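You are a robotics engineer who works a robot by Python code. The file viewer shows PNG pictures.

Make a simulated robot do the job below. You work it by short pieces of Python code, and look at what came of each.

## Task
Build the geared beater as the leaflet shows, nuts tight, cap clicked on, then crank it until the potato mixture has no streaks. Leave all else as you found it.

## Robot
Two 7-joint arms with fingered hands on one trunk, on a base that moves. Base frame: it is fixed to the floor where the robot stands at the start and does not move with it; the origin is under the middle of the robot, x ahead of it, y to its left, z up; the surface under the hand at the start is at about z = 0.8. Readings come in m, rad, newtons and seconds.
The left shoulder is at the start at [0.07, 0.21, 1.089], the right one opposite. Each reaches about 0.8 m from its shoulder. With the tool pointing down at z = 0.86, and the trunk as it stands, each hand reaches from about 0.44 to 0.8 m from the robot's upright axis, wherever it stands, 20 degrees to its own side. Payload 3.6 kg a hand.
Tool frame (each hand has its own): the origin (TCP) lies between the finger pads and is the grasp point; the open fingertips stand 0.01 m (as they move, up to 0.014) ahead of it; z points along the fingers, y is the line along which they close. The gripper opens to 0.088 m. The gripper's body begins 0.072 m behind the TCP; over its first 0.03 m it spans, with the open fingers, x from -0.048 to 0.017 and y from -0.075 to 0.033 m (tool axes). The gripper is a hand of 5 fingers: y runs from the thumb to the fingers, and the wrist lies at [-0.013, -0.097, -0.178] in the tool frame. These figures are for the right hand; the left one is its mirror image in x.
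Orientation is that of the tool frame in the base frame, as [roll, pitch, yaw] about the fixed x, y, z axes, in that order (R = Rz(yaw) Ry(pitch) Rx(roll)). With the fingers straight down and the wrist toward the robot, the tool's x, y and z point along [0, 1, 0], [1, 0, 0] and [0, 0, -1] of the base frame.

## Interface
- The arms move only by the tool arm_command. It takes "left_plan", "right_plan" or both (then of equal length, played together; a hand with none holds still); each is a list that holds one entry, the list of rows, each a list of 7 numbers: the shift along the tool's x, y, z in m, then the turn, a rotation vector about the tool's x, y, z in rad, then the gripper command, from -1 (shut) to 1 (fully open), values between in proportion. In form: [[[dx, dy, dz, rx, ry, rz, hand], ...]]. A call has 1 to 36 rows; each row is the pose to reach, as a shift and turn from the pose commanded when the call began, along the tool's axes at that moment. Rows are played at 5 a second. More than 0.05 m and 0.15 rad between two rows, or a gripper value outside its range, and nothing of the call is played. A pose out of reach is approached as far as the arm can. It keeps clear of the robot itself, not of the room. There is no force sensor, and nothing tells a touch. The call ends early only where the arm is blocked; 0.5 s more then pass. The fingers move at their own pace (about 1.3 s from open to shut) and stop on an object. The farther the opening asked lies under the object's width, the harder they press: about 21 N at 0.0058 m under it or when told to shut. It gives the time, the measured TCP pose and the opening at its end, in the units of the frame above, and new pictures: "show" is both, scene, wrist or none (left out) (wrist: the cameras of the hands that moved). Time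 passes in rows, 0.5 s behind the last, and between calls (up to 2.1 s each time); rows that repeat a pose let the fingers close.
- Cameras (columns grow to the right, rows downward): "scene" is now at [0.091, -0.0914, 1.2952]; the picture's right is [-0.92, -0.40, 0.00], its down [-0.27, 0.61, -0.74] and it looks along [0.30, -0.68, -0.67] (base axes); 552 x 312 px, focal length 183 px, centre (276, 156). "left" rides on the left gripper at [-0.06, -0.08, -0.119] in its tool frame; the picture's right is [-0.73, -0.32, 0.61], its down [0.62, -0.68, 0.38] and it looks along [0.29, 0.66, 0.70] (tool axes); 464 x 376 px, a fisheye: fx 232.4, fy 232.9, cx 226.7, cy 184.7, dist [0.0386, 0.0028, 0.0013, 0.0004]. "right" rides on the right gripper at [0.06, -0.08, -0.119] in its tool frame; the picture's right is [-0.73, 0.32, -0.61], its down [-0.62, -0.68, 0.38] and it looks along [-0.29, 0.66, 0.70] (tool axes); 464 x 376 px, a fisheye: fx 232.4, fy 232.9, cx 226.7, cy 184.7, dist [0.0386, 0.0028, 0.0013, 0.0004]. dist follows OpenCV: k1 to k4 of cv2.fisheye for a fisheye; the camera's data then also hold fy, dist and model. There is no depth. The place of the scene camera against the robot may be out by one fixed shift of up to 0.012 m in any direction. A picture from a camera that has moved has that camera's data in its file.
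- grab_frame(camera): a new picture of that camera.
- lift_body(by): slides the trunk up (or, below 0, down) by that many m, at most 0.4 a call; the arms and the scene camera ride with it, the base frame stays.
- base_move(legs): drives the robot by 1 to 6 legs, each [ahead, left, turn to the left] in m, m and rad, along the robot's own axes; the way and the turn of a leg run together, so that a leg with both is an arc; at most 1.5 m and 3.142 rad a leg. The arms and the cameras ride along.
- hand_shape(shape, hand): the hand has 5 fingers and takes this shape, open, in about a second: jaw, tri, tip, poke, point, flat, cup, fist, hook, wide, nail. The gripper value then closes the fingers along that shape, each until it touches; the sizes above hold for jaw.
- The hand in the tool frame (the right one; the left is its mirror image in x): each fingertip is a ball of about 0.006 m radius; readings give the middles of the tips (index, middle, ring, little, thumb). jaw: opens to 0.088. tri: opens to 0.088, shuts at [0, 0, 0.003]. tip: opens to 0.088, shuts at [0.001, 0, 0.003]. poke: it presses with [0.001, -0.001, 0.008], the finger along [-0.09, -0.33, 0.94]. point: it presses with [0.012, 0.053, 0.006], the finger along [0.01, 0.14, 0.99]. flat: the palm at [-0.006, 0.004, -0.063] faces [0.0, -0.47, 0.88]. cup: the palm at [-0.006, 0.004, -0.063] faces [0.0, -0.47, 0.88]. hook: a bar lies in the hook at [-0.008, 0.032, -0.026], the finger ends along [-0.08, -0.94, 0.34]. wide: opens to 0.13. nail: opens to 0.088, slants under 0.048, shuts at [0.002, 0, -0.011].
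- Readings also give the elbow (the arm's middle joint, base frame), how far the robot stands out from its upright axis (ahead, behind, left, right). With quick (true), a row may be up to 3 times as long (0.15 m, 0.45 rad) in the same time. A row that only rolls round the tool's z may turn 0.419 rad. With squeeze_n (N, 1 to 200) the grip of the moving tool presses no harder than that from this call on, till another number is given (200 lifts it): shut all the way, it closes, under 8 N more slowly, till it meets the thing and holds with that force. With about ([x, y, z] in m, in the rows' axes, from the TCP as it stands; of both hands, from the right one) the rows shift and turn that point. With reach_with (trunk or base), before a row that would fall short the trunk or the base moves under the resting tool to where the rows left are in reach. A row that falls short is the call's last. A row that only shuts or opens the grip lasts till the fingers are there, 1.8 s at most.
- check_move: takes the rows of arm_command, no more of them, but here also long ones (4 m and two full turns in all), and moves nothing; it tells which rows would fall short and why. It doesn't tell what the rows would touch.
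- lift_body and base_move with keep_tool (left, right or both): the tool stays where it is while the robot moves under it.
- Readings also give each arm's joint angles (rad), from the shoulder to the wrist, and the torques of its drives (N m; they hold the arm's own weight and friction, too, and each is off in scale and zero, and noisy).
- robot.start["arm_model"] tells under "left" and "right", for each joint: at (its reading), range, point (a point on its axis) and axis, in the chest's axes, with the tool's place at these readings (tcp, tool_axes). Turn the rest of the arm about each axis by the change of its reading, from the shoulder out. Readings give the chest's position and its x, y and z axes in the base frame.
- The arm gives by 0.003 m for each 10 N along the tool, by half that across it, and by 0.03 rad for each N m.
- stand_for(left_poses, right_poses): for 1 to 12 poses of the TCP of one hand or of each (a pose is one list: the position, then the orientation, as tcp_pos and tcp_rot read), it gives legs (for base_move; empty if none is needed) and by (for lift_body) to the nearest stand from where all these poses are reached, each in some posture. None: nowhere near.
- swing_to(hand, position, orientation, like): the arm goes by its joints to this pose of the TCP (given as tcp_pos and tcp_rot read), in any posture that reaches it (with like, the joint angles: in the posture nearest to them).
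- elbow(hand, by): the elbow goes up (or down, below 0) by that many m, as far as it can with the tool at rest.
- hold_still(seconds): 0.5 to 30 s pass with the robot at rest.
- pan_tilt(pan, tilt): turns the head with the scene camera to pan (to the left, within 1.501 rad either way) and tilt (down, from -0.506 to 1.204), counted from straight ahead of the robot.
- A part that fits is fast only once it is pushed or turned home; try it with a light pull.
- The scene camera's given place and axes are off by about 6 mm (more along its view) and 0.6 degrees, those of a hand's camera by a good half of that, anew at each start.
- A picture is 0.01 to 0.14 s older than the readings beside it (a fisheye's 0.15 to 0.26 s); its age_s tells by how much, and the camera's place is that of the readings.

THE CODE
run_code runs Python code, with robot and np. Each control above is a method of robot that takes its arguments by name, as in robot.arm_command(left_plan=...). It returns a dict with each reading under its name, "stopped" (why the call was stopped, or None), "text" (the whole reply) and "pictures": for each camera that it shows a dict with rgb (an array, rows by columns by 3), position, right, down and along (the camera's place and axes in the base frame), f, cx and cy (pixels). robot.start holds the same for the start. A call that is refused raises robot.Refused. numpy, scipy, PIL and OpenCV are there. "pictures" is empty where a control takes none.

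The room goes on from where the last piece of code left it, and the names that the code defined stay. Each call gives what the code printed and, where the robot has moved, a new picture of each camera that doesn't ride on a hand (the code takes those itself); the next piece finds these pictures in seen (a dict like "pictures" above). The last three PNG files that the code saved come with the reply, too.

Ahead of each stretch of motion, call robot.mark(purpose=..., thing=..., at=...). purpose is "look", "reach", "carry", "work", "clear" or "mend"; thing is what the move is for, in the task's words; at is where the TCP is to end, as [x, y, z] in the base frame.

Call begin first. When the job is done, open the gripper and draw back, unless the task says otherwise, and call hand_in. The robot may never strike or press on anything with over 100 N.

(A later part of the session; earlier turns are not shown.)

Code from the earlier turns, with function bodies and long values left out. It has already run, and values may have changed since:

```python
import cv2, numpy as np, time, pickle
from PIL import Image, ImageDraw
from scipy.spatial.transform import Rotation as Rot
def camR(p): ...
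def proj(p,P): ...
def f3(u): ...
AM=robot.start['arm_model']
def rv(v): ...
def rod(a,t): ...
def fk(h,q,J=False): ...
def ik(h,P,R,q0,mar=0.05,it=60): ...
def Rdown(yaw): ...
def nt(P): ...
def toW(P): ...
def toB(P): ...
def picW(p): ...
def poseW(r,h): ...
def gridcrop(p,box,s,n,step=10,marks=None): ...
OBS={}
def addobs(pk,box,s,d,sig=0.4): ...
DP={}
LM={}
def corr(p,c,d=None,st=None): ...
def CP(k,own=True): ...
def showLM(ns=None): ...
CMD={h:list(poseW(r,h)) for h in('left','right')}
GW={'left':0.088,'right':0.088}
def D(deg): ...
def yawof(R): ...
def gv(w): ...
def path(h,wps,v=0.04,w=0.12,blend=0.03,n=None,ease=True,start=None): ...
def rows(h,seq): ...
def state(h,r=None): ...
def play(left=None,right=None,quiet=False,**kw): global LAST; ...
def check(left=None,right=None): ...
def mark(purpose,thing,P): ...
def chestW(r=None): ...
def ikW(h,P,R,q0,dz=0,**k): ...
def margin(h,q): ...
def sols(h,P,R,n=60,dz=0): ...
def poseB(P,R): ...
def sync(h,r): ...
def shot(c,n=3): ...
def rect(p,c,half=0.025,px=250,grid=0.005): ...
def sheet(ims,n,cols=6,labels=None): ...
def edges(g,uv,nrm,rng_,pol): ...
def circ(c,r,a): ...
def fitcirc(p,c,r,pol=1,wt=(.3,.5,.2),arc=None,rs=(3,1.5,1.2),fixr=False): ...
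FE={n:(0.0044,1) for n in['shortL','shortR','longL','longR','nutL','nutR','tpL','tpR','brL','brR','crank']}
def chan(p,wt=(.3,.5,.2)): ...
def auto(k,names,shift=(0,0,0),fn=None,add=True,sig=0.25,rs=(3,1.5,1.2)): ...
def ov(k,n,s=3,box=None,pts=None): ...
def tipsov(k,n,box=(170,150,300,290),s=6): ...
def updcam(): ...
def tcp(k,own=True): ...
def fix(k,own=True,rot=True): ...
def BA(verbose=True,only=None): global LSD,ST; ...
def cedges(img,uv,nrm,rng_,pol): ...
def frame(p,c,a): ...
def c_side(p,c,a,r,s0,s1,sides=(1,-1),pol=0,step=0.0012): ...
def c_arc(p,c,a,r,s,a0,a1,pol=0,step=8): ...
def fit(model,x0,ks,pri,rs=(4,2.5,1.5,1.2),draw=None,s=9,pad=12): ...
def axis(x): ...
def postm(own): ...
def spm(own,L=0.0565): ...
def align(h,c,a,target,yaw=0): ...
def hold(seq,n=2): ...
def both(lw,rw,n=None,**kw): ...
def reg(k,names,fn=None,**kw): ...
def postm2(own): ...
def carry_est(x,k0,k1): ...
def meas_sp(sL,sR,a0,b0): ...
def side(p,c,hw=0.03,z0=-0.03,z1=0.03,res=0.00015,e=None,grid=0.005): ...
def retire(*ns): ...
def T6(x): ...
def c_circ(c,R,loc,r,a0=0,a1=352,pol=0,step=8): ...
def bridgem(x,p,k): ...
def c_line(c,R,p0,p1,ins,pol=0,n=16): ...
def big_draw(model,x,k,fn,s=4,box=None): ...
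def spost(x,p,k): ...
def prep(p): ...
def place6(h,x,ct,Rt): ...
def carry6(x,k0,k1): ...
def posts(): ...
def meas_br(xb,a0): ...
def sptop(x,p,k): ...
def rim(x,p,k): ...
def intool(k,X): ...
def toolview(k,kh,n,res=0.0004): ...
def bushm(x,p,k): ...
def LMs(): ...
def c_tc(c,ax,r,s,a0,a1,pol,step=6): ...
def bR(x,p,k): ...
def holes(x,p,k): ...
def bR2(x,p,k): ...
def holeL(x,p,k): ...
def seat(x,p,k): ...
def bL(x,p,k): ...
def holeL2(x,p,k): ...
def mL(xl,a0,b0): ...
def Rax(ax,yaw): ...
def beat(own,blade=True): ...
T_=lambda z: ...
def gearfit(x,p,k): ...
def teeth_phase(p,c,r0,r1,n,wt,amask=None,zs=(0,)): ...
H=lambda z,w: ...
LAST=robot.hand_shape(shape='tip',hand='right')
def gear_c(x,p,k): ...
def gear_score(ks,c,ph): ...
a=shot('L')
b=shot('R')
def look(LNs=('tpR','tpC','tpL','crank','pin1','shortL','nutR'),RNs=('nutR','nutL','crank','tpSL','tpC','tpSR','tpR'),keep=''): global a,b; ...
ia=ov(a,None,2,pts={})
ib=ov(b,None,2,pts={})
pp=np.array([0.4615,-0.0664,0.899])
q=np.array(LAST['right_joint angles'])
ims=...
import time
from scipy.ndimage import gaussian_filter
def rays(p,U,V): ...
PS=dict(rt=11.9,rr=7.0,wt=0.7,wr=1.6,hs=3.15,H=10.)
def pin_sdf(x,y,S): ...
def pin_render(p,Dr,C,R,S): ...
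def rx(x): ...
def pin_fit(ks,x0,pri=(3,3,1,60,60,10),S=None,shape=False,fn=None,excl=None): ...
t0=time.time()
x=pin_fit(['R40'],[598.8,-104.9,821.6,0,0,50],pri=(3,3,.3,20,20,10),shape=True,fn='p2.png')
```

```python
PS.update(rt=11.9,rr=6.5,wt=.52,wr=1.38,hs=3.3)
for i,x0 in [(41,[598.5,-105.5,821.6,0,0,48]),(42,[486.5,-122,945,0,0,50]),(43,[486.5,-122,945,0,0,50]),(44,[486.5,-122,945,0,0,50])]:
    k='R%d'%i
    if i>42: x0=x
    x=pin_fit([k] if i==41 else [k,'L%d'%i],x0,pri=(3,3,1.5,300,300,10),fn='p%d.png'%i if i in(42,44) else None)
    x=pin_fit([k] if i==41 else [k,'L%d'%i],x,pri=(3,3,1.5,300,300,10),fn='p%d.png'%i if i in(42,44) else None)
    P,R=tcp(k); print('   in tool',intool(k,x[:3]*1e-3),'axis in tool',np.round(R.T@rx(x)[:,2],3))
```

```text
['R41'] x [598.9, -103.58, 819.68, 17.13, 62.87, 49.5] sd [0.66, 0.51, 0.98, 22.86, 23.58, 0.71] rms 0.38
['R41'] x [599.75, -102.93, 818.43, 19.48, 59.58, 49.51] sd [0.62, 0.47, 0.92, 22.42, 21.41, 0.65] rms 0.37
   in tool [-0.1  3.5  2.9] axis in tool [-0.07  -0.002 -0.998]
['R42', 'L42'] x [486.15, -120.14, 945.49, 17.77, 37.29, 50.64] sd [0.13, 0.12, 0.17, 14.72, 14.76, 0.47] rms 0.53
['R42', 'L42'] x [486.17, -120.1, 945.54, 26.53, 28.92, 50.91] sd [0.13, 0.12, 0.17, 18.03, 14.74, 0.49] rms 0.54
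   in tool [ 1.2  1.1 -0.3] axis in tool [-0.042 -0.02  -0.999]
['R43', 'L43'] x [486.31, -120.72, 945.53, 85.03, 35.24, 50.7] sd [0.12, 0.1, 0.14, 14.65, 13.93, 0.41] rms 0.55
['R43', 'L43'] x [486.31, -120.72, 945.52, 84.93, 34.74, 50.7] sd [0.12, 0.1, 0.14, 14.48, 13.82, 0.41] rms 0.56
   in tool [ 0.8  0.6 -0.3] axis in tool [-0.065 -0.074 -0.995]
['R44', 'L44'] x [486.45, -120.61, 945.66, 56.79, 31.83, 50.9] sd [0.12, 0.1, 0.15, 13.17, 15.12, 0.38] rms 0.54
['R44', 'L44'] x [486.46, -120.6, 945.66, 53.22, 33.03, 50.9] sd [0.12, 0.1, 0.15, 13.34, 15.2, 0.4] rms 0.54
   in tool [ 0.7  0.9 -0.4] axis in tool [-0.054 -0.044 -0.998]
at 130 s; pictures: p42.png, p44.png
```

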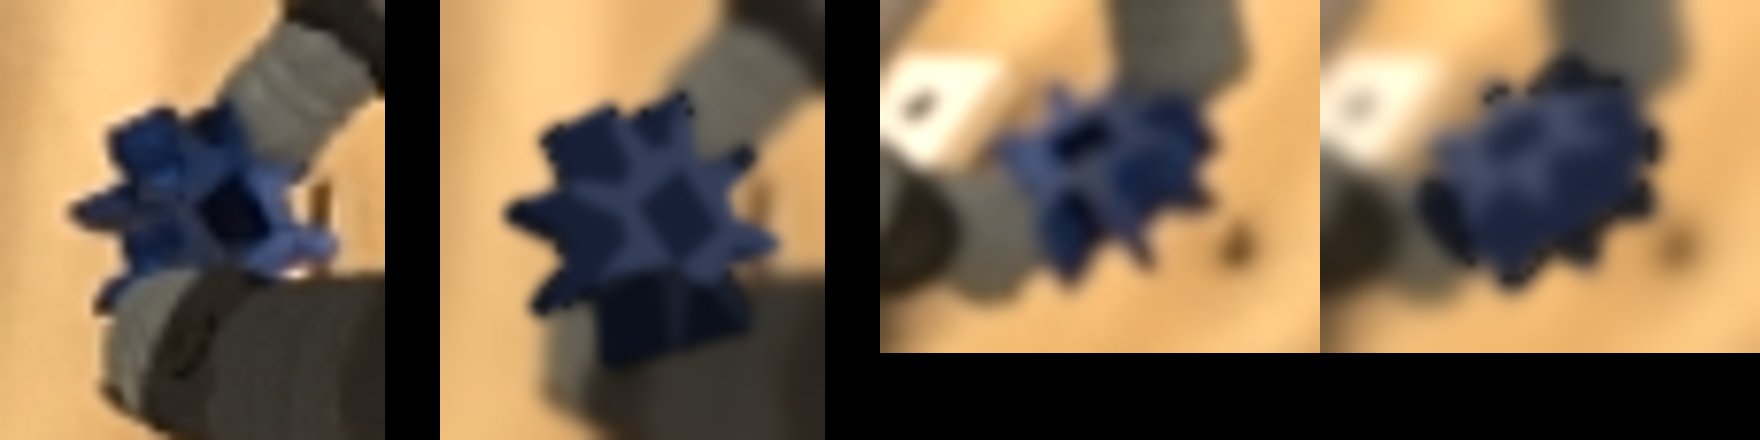

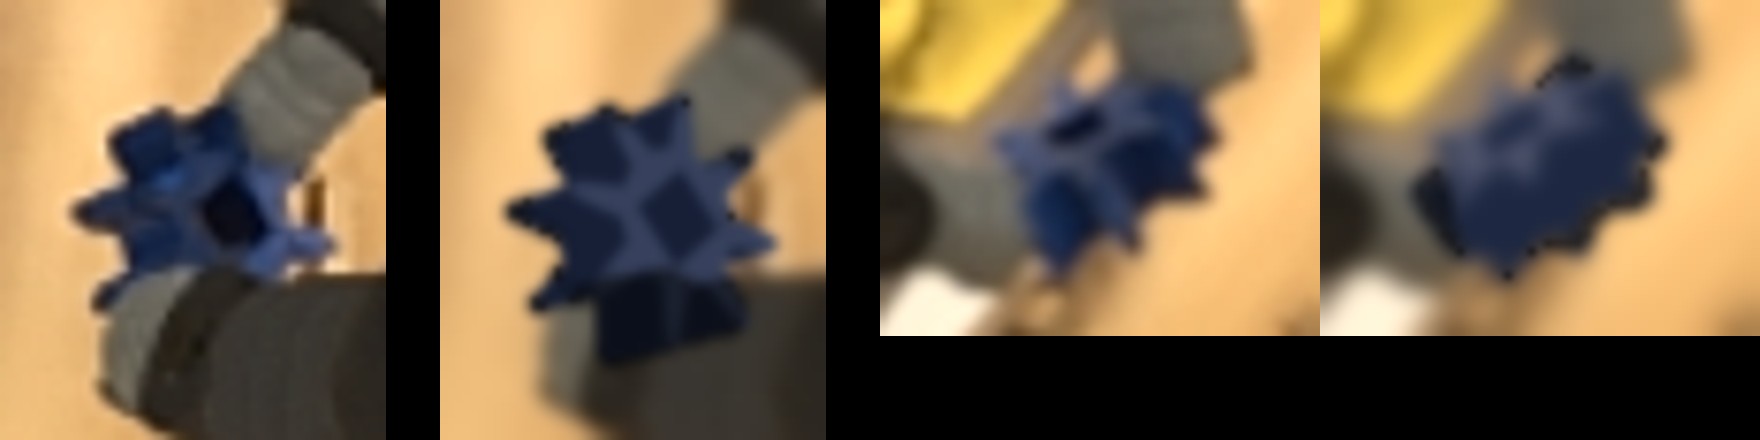

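```python
fix(b)
pp=np.array([0.46136,-0.06645,0.8998]); YG=-5.5
mark('mend','blue pinion',pp+[0,0,0.010])
play(right=path('right',[(pp+[0,0,0.048],D(YG),None)]))
LAST=robot.hand_shape(shape='tri',hand='right'); GW['right']=0.088
print(state('right'))
seq=path('right',[(pp+[0,0,0.040],D(YG),0.05),(pp+[0,0,0.011],D(YG),0.03)],n=6)
play(right=hold(seq,2))
look(keep='L')
print(LAST['right_fingertips'])
ia=ov(a,None,2,pts={});ib=ov(b,None,2,pts={})
sheet([ia,ib],'ab.png',2)
x=pin_fit([b],[461.36,-66.45,899.8,0,0,17],pri=(3,3,.3,20,20,10),fn='p.png'); print(intool(b,x[:3]*1e-3), np.round(tcp(b)[0]*1e3,1),yawof(tcp(b)[1]))
```

```text
fix R45 [-1.2 -0.5  0.5] [-0.8  4.6  2.9]
r: at [461.8 -64.8 947.7] yaw -5.7 meas-cmd [ 0.5  1.6 -0.1] rot [ 2. -2. -4.] w 0.0 q [1.52, 0.571, -1.92, 2.129, 0.674, -1.419, 1.862]
r: at [461.5 -64.4 947.8] yaw -5.5 meas-cmd [ 0.1  2.  -0. ] rot [ 2. -3.  0.] w 78.1 q [1.52, 0.569, -1.92, 2.131, 0.674, -1.421, 1.862]
r: at [462.6 -65.2 910.1] yaw -5.5 meas-cmd [ 1.2  1.3 -0.7] rot [ 2. -3.  0.] w 30.2 q [1.566, 0.501, -2.093, 2.075, 0.628, -1.314, 1.988]
reg L46 3 [-0.2  1.  -0.5  1.  -1.3 -0.9] rms 0.86 [('crank', [-0.4, -0.3]), ('nutR', [1.2, 1.7])]
Traceback (most recent call last):
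  File "code100", line 9, in <module>
    look(keep='L')
    ~~~~^^^^^^^^^^
  File "code86", line 10, in look
    reg(a,[n for n in LNs if n not in GONE]); reg(b,[n for n in RNs if n not in GONE]); return a0,b0
                                              ~~~^^^^^^^^^^^^^^^^^^^^^^^^^^^^^^^^^^^^^
  File "code27", line 7, in reg
    ims,lab=auto(k,names,**kw); ob=[(n,OBS[(k,n)]) for n in names if (k,n) in OBS]
            ~~~~^^^^^^^^^^^^^^
  File "code16", line 16, in auto
    im=rect(p,c,0.018,180,0); d=ImageDraw.Draw(im); R_=r/0.0002; d.ellipse([90-R_,90-R_,90+R_,90+R_],outline=(0,255,0) if good else (255,0,0)); ims.append(im)
                                                                 ~~~~~~~~~^^^^^^^^^^^^^^^^^^^^^^^^^^^^^^^^^^^^^^^^^^^^^^^^^^^^^^^^^^^^^^^^^^^^
ValueError: x1 must be greater than or equal to x0
at 135 s; pictures: scene
```

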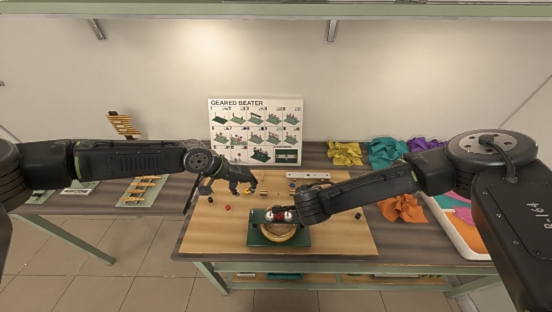

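```python
print(FE)
print(LAST['right_fingertips'])
ia=ov(a,None,2);ib=ov(b,None,2)
sheet([ia,ib],'ab.png',2)
```

```text
{'shortL': (0.0032, 1), 'shortR': (0.004, 1), 'longL': (0.0032, 1), 'longR': (0.004, 1), 'nutL': (0.004, 1), 'nutR': (0.004, 1), 'tpL': (0.004, 1), 'tpR': (0.004, 1), 'brL': (0.004, 1), 'brR': (0.004, 1), 'crank': (0.004, 1), 'tpC': (0.007, 1), 'tpSL': (0.003, 1), 'tpSR': (0.003, 1), 'brBL': (0.0135, 1), 'brBR': (0.0135, 1), 'bushL': (0.0104, 1), 'bushR': (0.0104, 1), 'bt1': (0.0128, -1), 'bt2': (0.0128, -1), 'pin1': (0.003, 1), 'pin2': (0.003, 1), 'cap': (0.0083, 1), 'bsR': (0.0104, 1), 'bsL': (0.0104, 1)}
[[0.0068, 0.0212, 0.0031], [-0.0087, 0.02, 0.0026], [-0.0207, -0.0065, -0.046], [-0.0309, -0.0072, -0.0516], [-0.0007, -0.0221, 0.0013]]
at 135 s; pictures: ab.png
```

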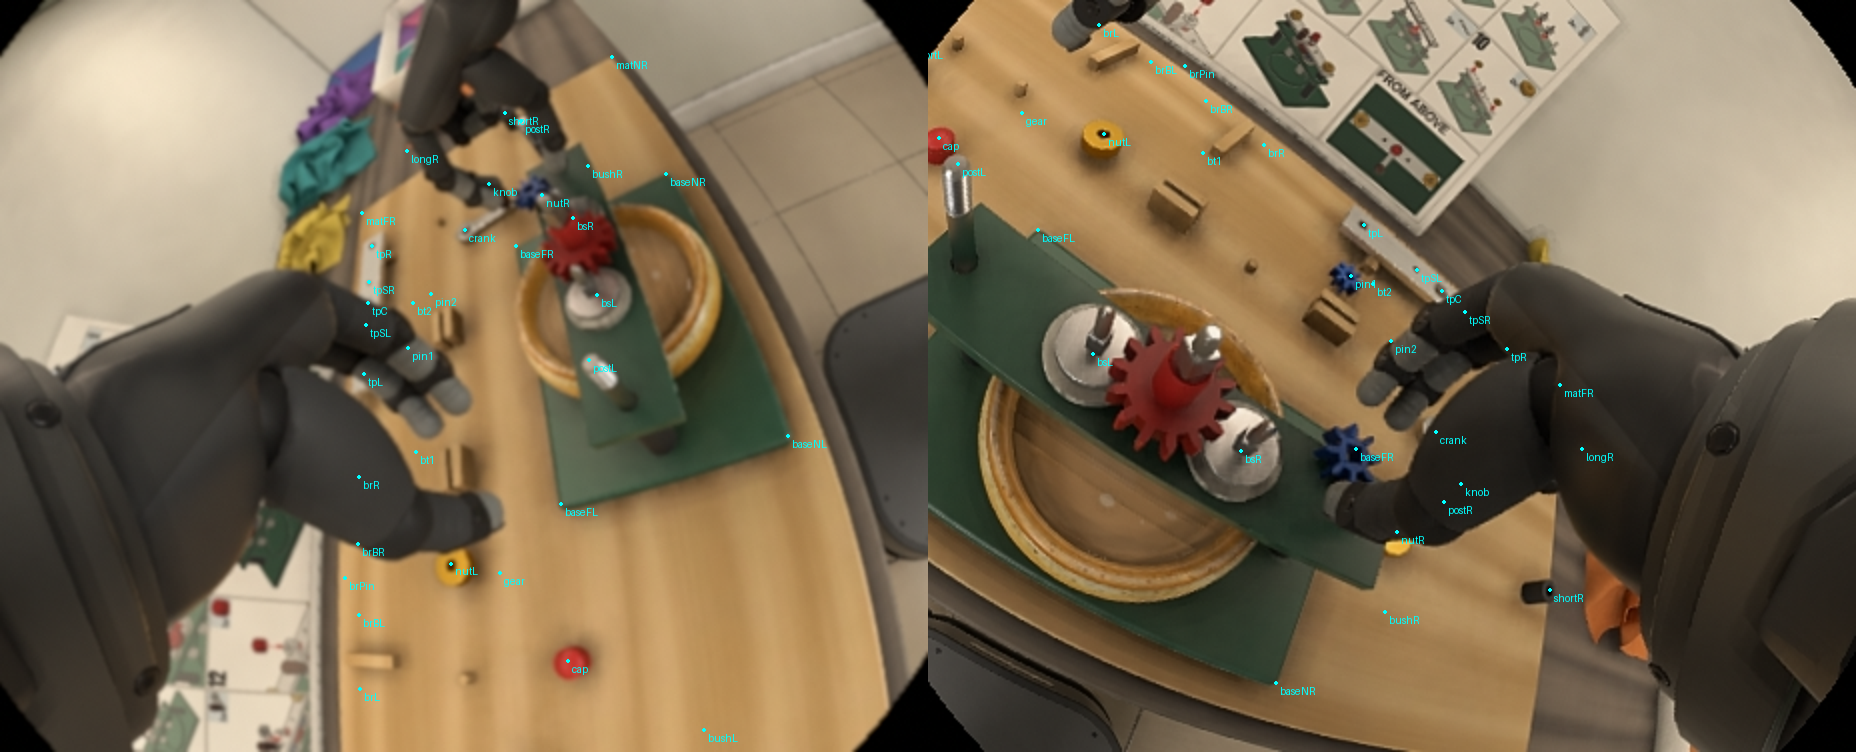

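```python
_auto0=auto
def auto(k,names,**kw):
    ims=[];lab=[]
    for n in names:
        try:
            i,l=_auto0(k,[n],**{x:y for x,y in kw.items() if x!='fn'}); ims+=i; lab+=l
        except ValueError: OBS.pop((k,n),None)
    if kw.get('fn'): sheet(ims,kw['fn'],8,lab)
    return ims,lab
reg(b,['nutL','tpL','tpSL','shortR','cap'],fn='r.png')
OBS.pop((a,'nutR'),None); reg(a,['tpR','crank','nutL','cap'])
x=pin_fit([b],[461.36,-66.45,899.8,0,0,17],pri=(3,3,.3,20,20,10),fn='p.png'); print(intool(b,x[:3]*1e-3), np.round(tcp(b)[0]*1e3,1),yawof(tcp(b)[1]))
P,R=tcp(b); tp=np.array(LAST['right_fingertips'])
pts={'i':P+R@tp[0],'m':P+R@tp[1],'r':P+R@tp[2],'l':P+R@tp[3],'t':P+R@tp[4],'post':LM['postR'],'pb':LM['postR']-[0,0,.02]}
ov(a,'z.png',8,(180,0,310,130),pts)
```

```text
reg R46 4 [ 0.1 -0.6  0.3 -0.1 -0.   0.7] rms 0.17 []
reg L46 3 [ 0.3 -0.5 -0.5  0.2  0.2  0.5] rms 0.06 []
['R46'] x [461.18, -66.1, 899.7, -15.2, -23.27, 17.41] sd [0.18, 0.15, 0.28, 9.29, 9.62, 0.33] rms 0.51
[-0.2  0.3 10.4] [460.8 -65.9 910.1] -5.645741703766447
at 135 s; pictures: r.png, p.png, z.png
```

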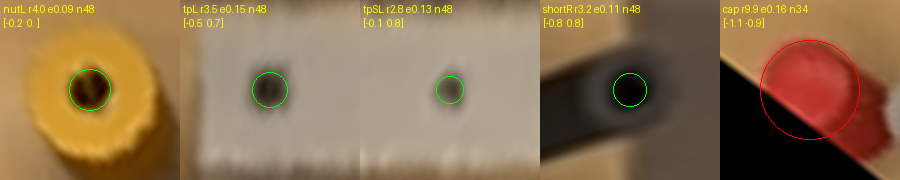

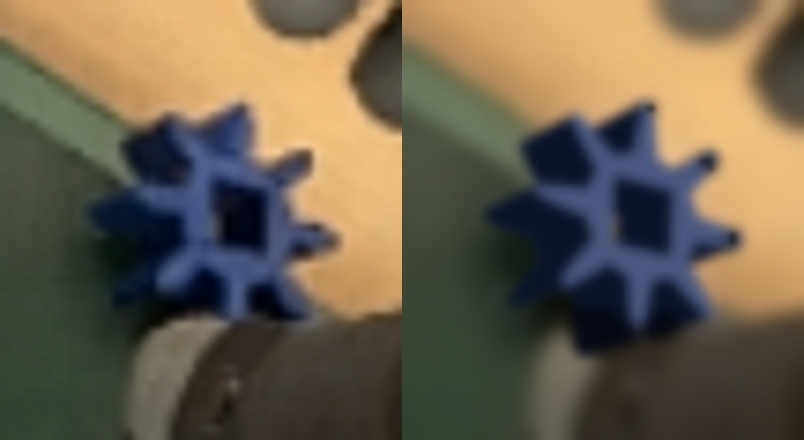

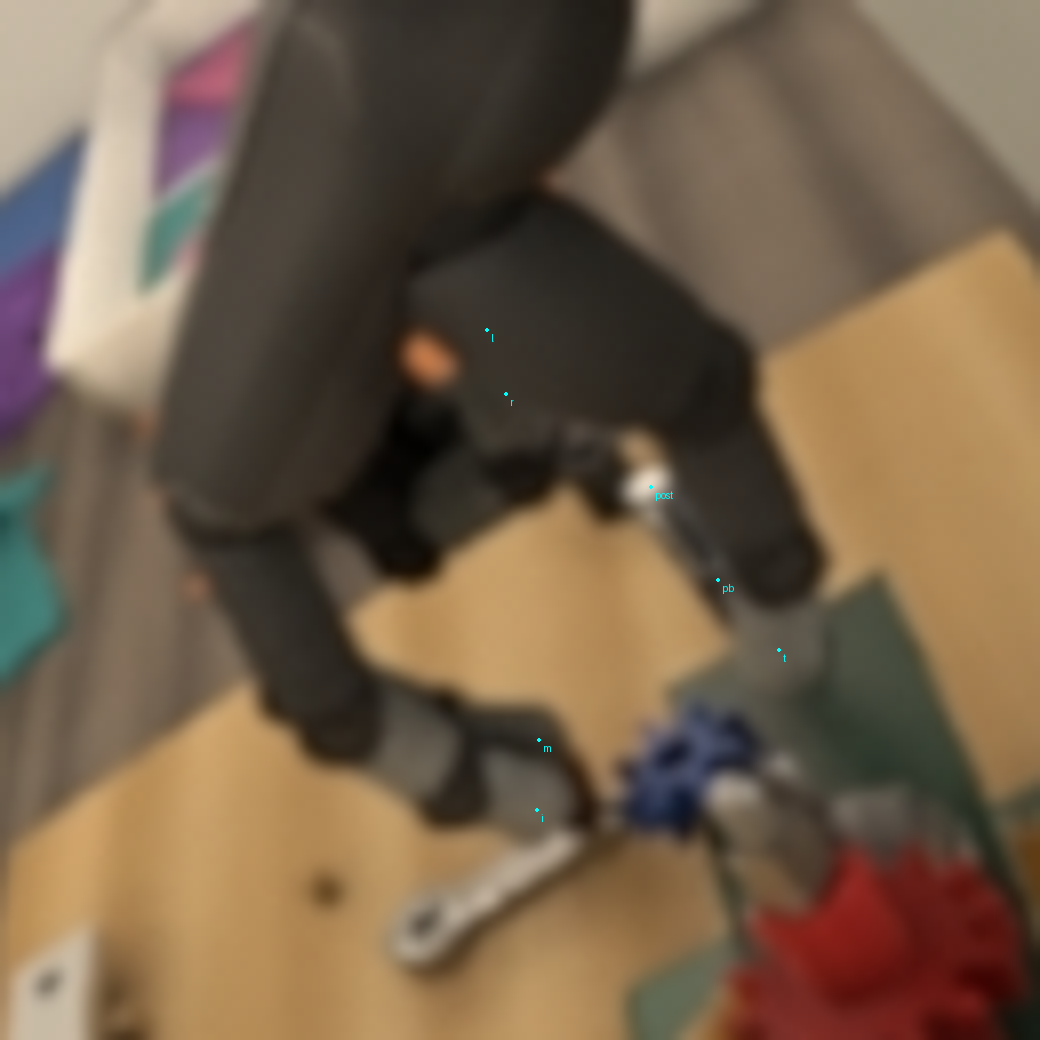

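```python
fix(b)
pp=x[:3]*1e-3; YG=x[5]-22.5
T=pp+[0.0,0,-0.0023]
mark('mend','blue pinion',T)
seq=path('right',[(T,D(YG),0.03)],n=4)
seq=hold(seq,1)+[(T,D(YG),0.0)]*2
play(right=seq,squeeze_n=5)
print(LAST['right_fingertips'])
look(LNs=['tpR','crank','nutL','cap'],RNs=['nutL','tpL','tpSL','shortR'],keep='L')
x1=pin_fit([b,a],x,pri=(3,3,.5,60,60,10),fn='p.png'); print(intool(b,x1[:3]*1e-3), np.round(tcp(b)[0]*1e3,1),yawof(tcp(b)[1]))
P,R=tcp(b); tp=np.array(LAST['right_fingertips'])
pts={'i':P+R@tp[0],'m':P+R@tp[1],'t':P+R@tp[4],'post':LM['postR']}
sheet([ov(a,None,7,(190,20,310,130),pts),ov(b,None,7,(160,160,280,270),pts)],'z.png',2)
```

```text
fix R46 [-0.5  0.6 -0.7] [ 1.4 -3.  -2.6]
r: at [463.1 -65.9 898.5] yaw -5.1 meas-cmd [1.9 0.2 1.1] rot [ 3. -1.  0.] w 14.6 q [1.538, 0.496, -2.101, 2.049, 0.602, -1.295, 1.983]
[[0.007, 0.0116, 0.0025], [-0.0072, 0.0128, 0.0026], [-0.0214, -0.0061, -0.0507], [-0.0298, -0.0069, -0.0549], [0.0001, -0.0167, 0.0031]]
reg L47 3 [ 0.3 -0.5 -0.4  0.4  0.2  0. ] rms 0.05 []
reg R47 4 [ 0.  -0.8  0.3 -0.1 -0.6 -0.2] rms 0.13 []
['R47', 'L47'] x [459.69, -65.73, 899.33, -31.25, -40.32, 15.24] sd [0.25, 0.21, 0.37, 14.99, 18.69, 0.59] rms 0.59
[ 0.7 -2.4 -1.1] [462.1 -66.7 898.3] -5.035239376394959
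at 138 s; pictures: scene, p.png, z.png
```

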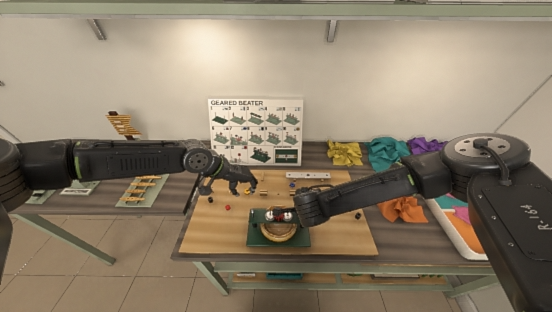

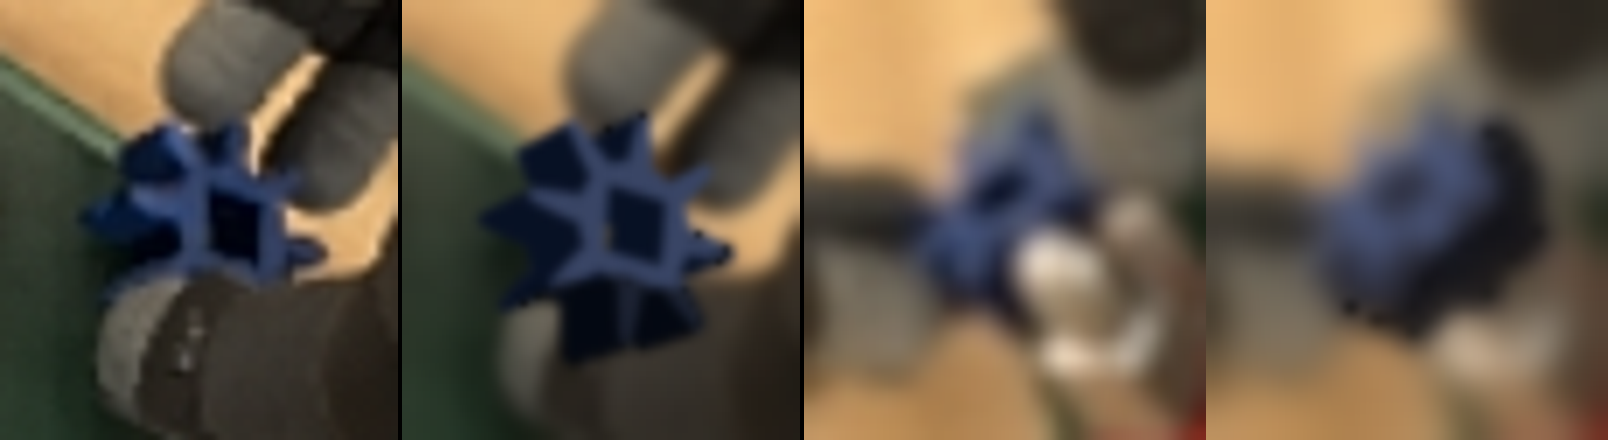

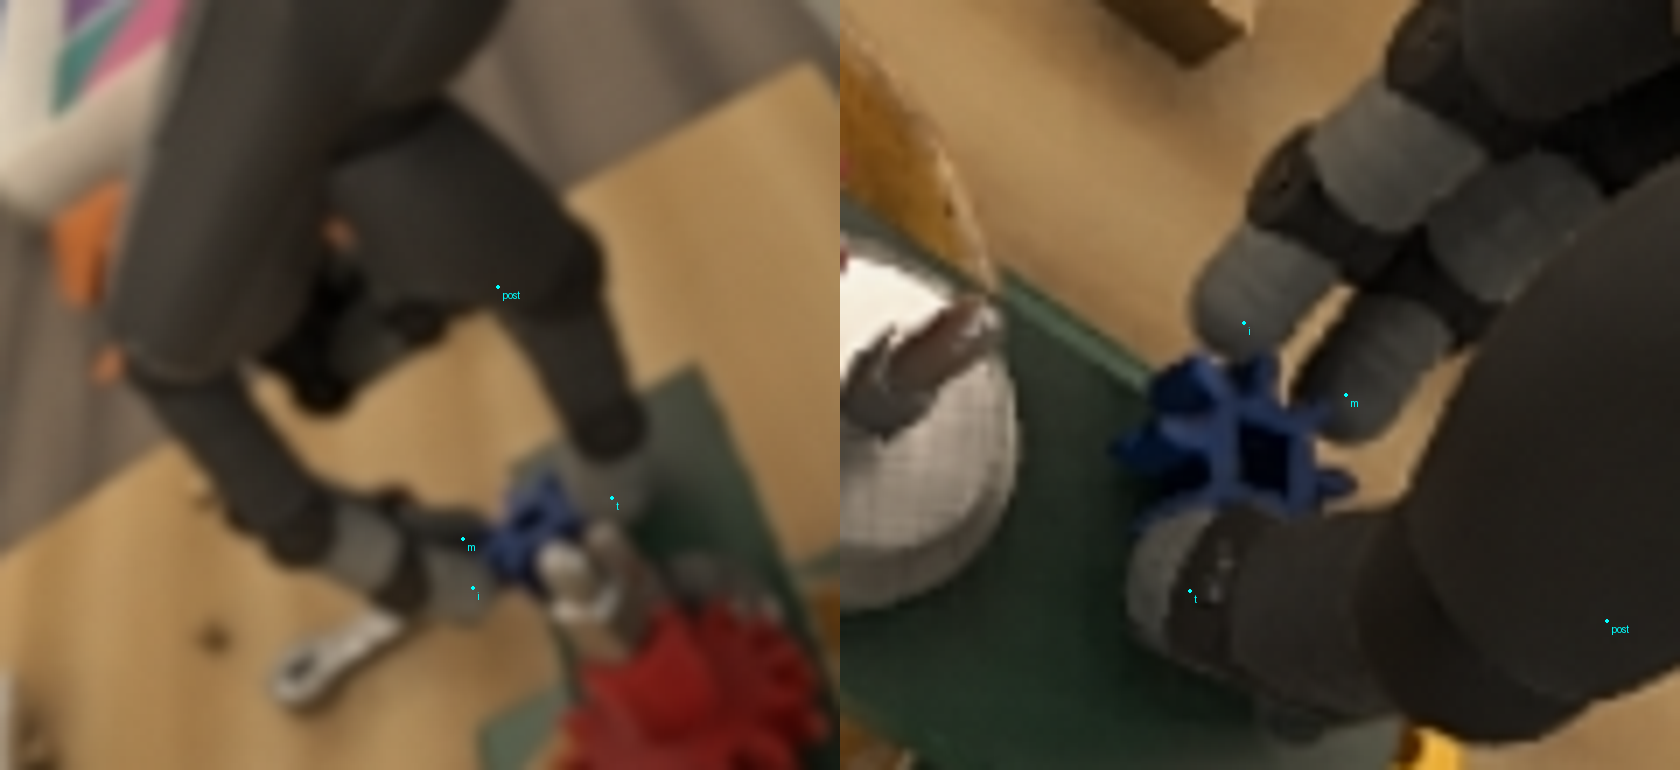

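```python
ims=[];lab=[]
for k in ['R45','R46','R47','L45','L46','R38']:
    ims.append(side(CP(k),np.array([0.442,-0.0287,0.910]),0.016,-0.016,0.016,res=0.00007)); lab.append(k+str(np.round(CP(k)['position'],3)))
sheet(ims,'s.png',3,lab)
ims=[];lab=[]
for k in ['R45','R46','R47','L45','L46','R38']:
    ims.append(side(CP(k),np.array([0.4419,0.027,0.910]),0.016,-0.016,0.016,res=0.00007)); lab.append(k)
sheet(ims,'s2.png',3,lab)
```

```text
at 138 s; pictures: s.png, s2.png
```

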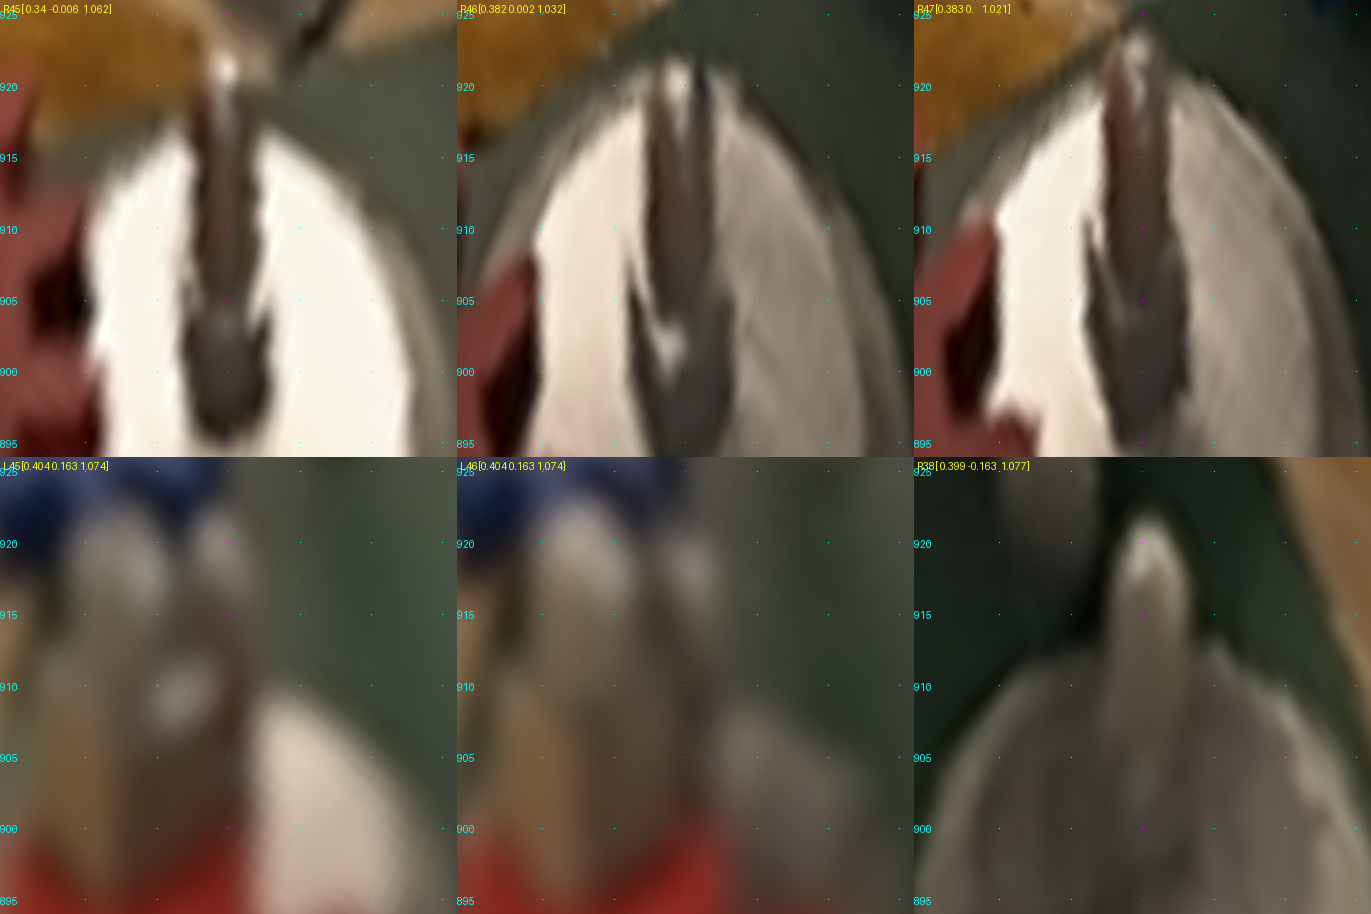

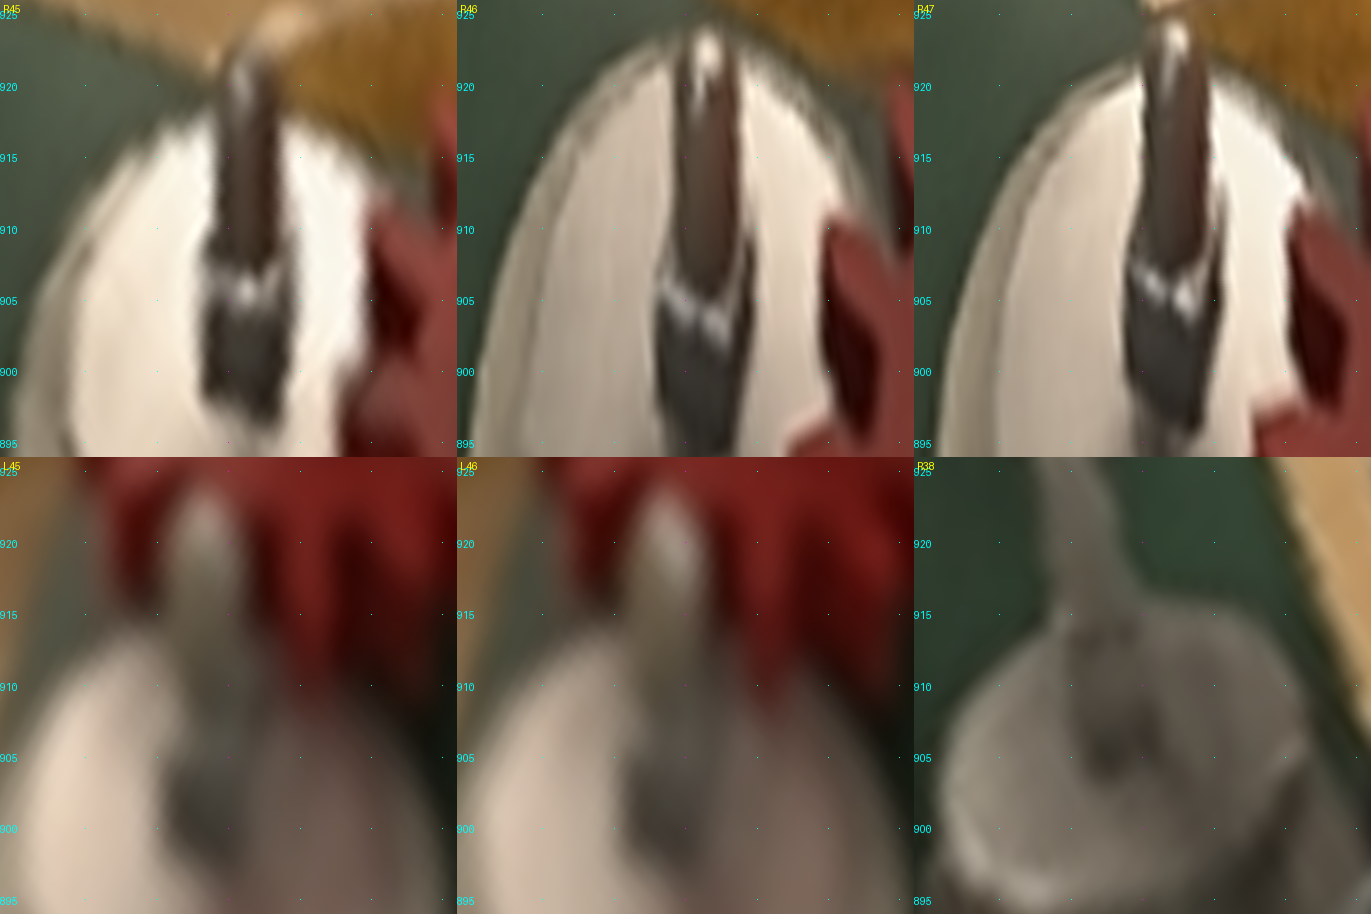

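```python
PR=np.array([0.4425,-0.0285,0.920]); PL=np.array([0.4435,0.0258,0.920])
P0=CMD['right'][0].copy(); Rn=D(-20.5)
T=PR+[0,0,0.0135]-Rn@np.array([0.0005,-0.002,0])
mark('carry','blue pinion',T)
seq=path('right',[(P0+[0,0.001,0.02],None,None),(np.r_[P0[:2]*0.7+T[:2]*0.3,0.938],D(-10),None),(T+[0,0,0.003],Rn,None),(T,Rn,None)],v=0.014,blend=0.01)
print(len(seq))
play(right=hold(seq,2))
print(LAST['right_fingertips'])
a0=a;a=shot('L');b=shot('R'); DP[a]=DP[a0].copy()
reg(a,['tpR','crank','nutL','cap','nutR']); reg(b,['nutL','tpL','tpSL','shortR','nutR','cap','shortL'])
P,R=tcp(b); x2=np.r_[(P+R@[0.0005,-0.002,-0.0015])*1e3,0,0,0]
x2=pin_fit([b,a],x2,pri=(3,3,1.5,100,100,10));x2=pin_fit([b,a],x2,pri=(3,3,1.5,100,100,10),fn='p.png'); print(intool(b,x2[:3]*1e-3), np.round(P*1e3,1),yawof(R))
sheet([ov(a,None,2,pts={}),ov(b,None,2,pts={})],'ab.png',2)
```

```text
7
r: at [446.1 -30.3 933.6] yaw -20.2 meas-cmd [ 1.9 -0.6  0.1] rot [ 0. -2.  5.] w 13.9 q [1.749, 0.225, -2.185, 2.039, 0.929, -1.403, 2.361]
[[0.007, 0.0116, 0.0025], [-0.0072, 0.0128, 0.0026], [-0.0203, -0.0042, -0.054], [-0.0305, -0.0048, -0.058], [0.0, -0.0156, 0.0028]]
reg L48 3 [ 0.3  0.2 -0.1  0.3 -0.   0.6] rms 0.04 []
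reg R48 4 [ 0.6  0.2 -0.7  1.1 -0.1  1.5] rms 0.13 []
['R48', 'L48'] x [442.28, -27.8, 935.69, -43.27, -65.53, -1.57] sd [0.19, 0.27, 0.39, 14.02, 12.85, 0.55] rms 0.75
['R48', 'L48'] x [442.31, -27.85, 935.63, -44.56, -64.58, -1.58] sd [0.22, 0.31, 0.43, 14.17, 12.95, 0.55] rms 0.77
[ 0.7 -3.1 -1.6] [445.  -29.6 934.1] -20.299864033118215
at 140 s; pictures: scene, p.png, ab.png
```

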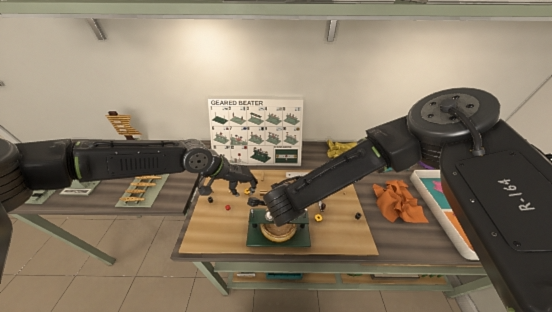

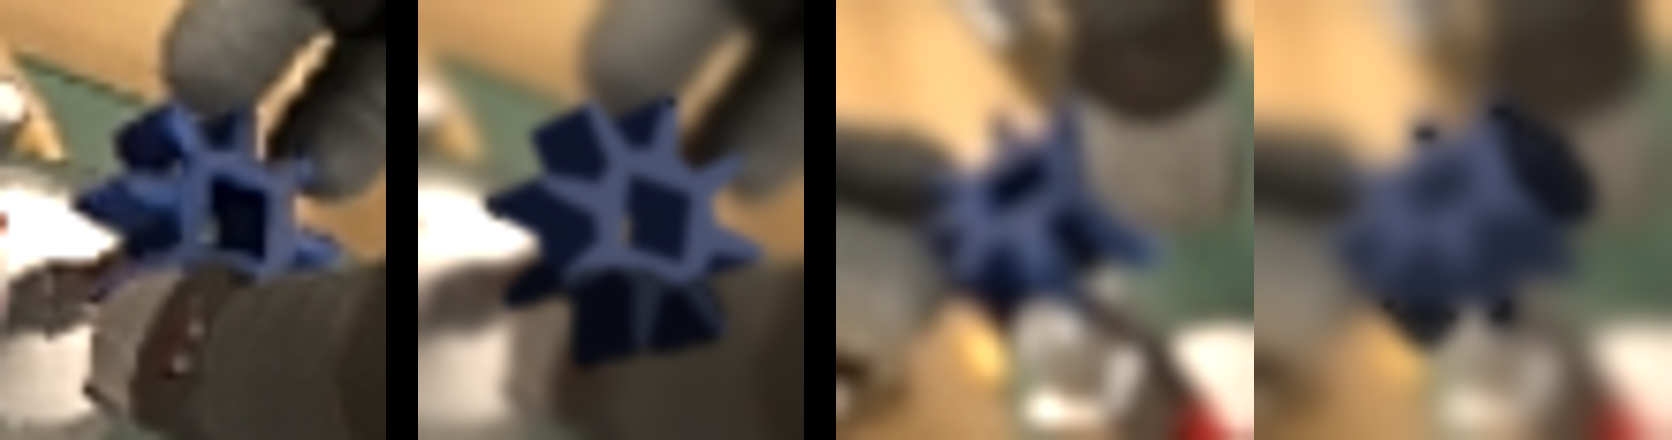

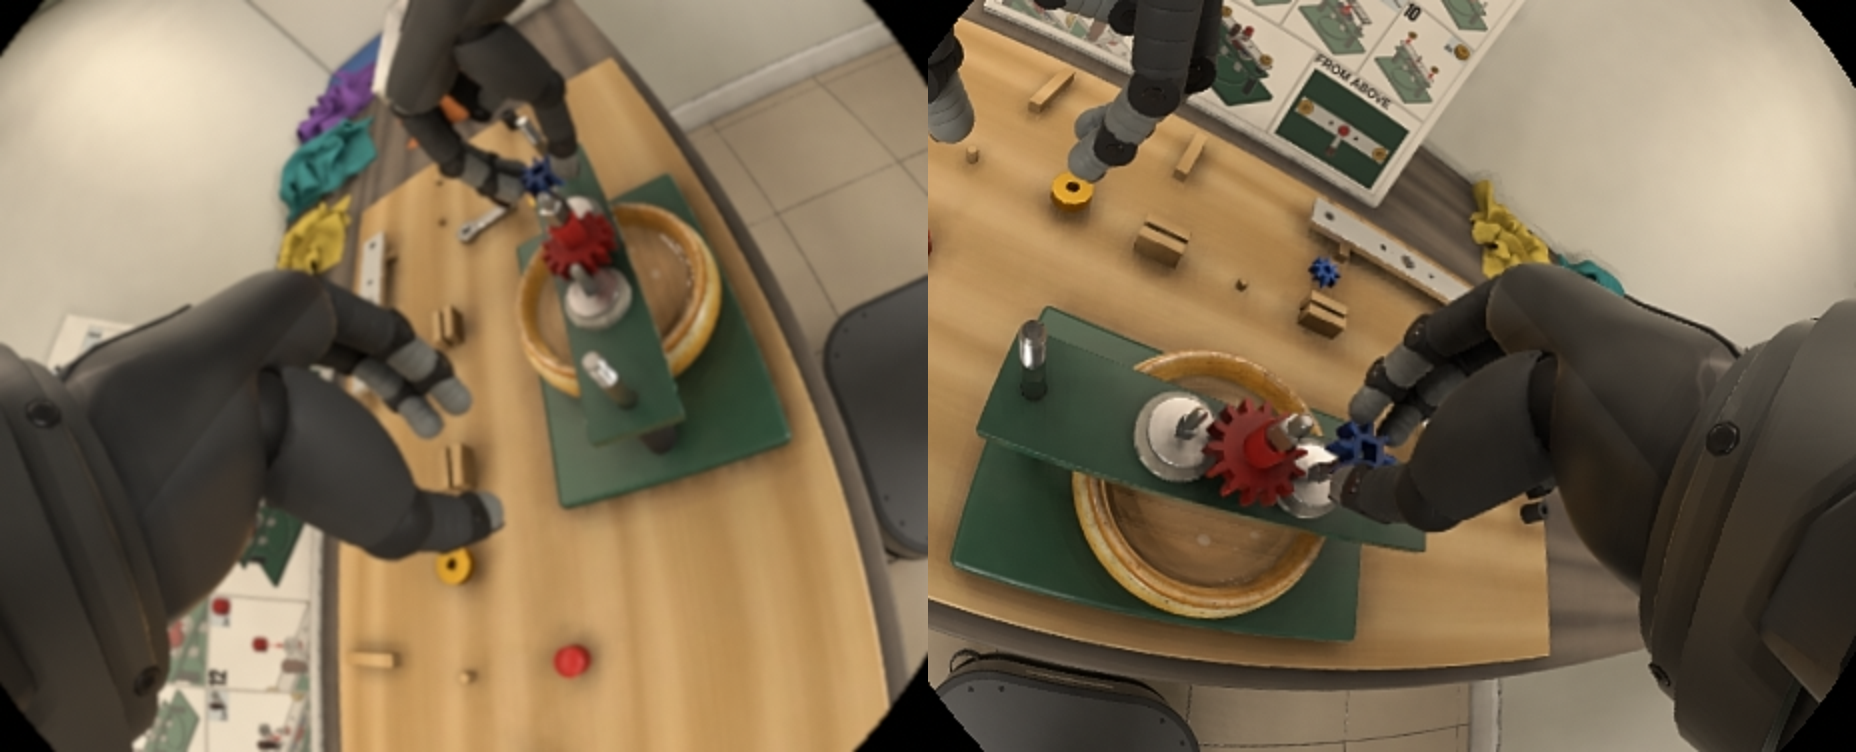

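```python
fix(b)
def retarget(h,x,top,yaw,tiltgain=1.0,bias=(0,0)):
    """tool pose that brings the held part (pose x) to top, upright, with given yaw"""
    P,R=CMD[h]; Q=Rot.from_euler('z',yaw-x[5],degrees=True).as_matrix()@Rot.from_rotvec([-(x[3]-bias[0])*1e-3*tiltgain,-(x[4]-bias[1])*1e-3*tiltgain,0]).as_matrix()
    return np.array(top)-Q@(x[:3]*1e-3-P),Q@R
T1,R1=retarget('right',x2,[PR[0],PR[1],0.9325],0,bias=(-17,-22))
T2=T1+[0,0,-0.0125]
seq=path('right',[(T1,R1,None)],n=2)+path('right',[(T2,R1,None)],n=4,start=(T1,R1,0.0))
c=check(right=seq+[(T2+[0,0,-0.012],R1,0.0)])
mark('carry','blue pinion',T2)
play(right=hold(seq,2))
print(LAST['right_fingertips'])
a0=a;a=shot('L');b=shot('R'); DP[a]=DP[a0].copy()
reg(a,['tpR','crank','nutL','cap']); reg(b,['nutL','tpL','tpSL','shortR','tpC'])
P,R=tcp(b); x3=np.r_[(P+R@[0.0007,-0.003,-0.0016])*1e3,0,0,0]
x3=pin_fit([b],x3,pri=(3,3,.5,100,100,10));x3=pin_fit([b],x3,pri=(3,3,.5,100,100,10),fn='p.png'); print(intool(b,x3[:3]*1e-3), np.round(P*1e3,1),yawof(R))
sheet([ov(a,None,8,(220,50,330,160),{}),ov(b,None,8,(150,165,260,275),{})],'z.png',2)
```

```text
fix R48 [0.8 0.1 0.6] [ 0.1 -0.6  3.5]
every row is in reach
right fingertips at the last pose, as now bent (base frame): [[0.297, -0.539, 0.902], [0.289, -0.551, 0.902], [0.269, -0.553, 0.96], [0.262, -0.561, 0.964], [0.271, -0.527, 0.904]]
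r: at [445.3 -31.1 916.6] yaw -18.7 meas-cmd [ 0.1 -1.  -1.7] rot [-0.  3.  0.] w 13.6 q [1.752, 0.222, -2.244, 2.014, 0.925, -1.292, 2.356]
[[0.007, 0.0116, 0.0025], [-0.0073, 0.013, 0.0033], [-0.0203, -0.0042, -0.054], [-0.0305, -0.0048, -0.058], [0.0, -0.0156, 0.0028]]
reg L49 3 [ 0.3 -0.6 -0.4  0.5  0.1  0. ] rms 0.07 []
reg R49 4 [-1.3 -0.3 -0.5 -0.1  1.5 -0.7] rms 0.08 []
['R49'] x [441.21, -30.48, 919.11, 51.11, 5.26, 1.69] sd [0.22, 0.3, 0.46, 21.03, 21.96, 0.7] rms 0.69
['R49'] x [441.27, -30.57, 918.99, 53.9, 4.56, 1.76] sd [0.22, 0.3, 0.46, 21.36, 21.94, 0.7] rms 0.69
[ 0.4 -2.8 -1.4] [443.7 -31.8 917.5] -18.789492424171065
at 142 s; pictures: scene, p.png, z.png
```

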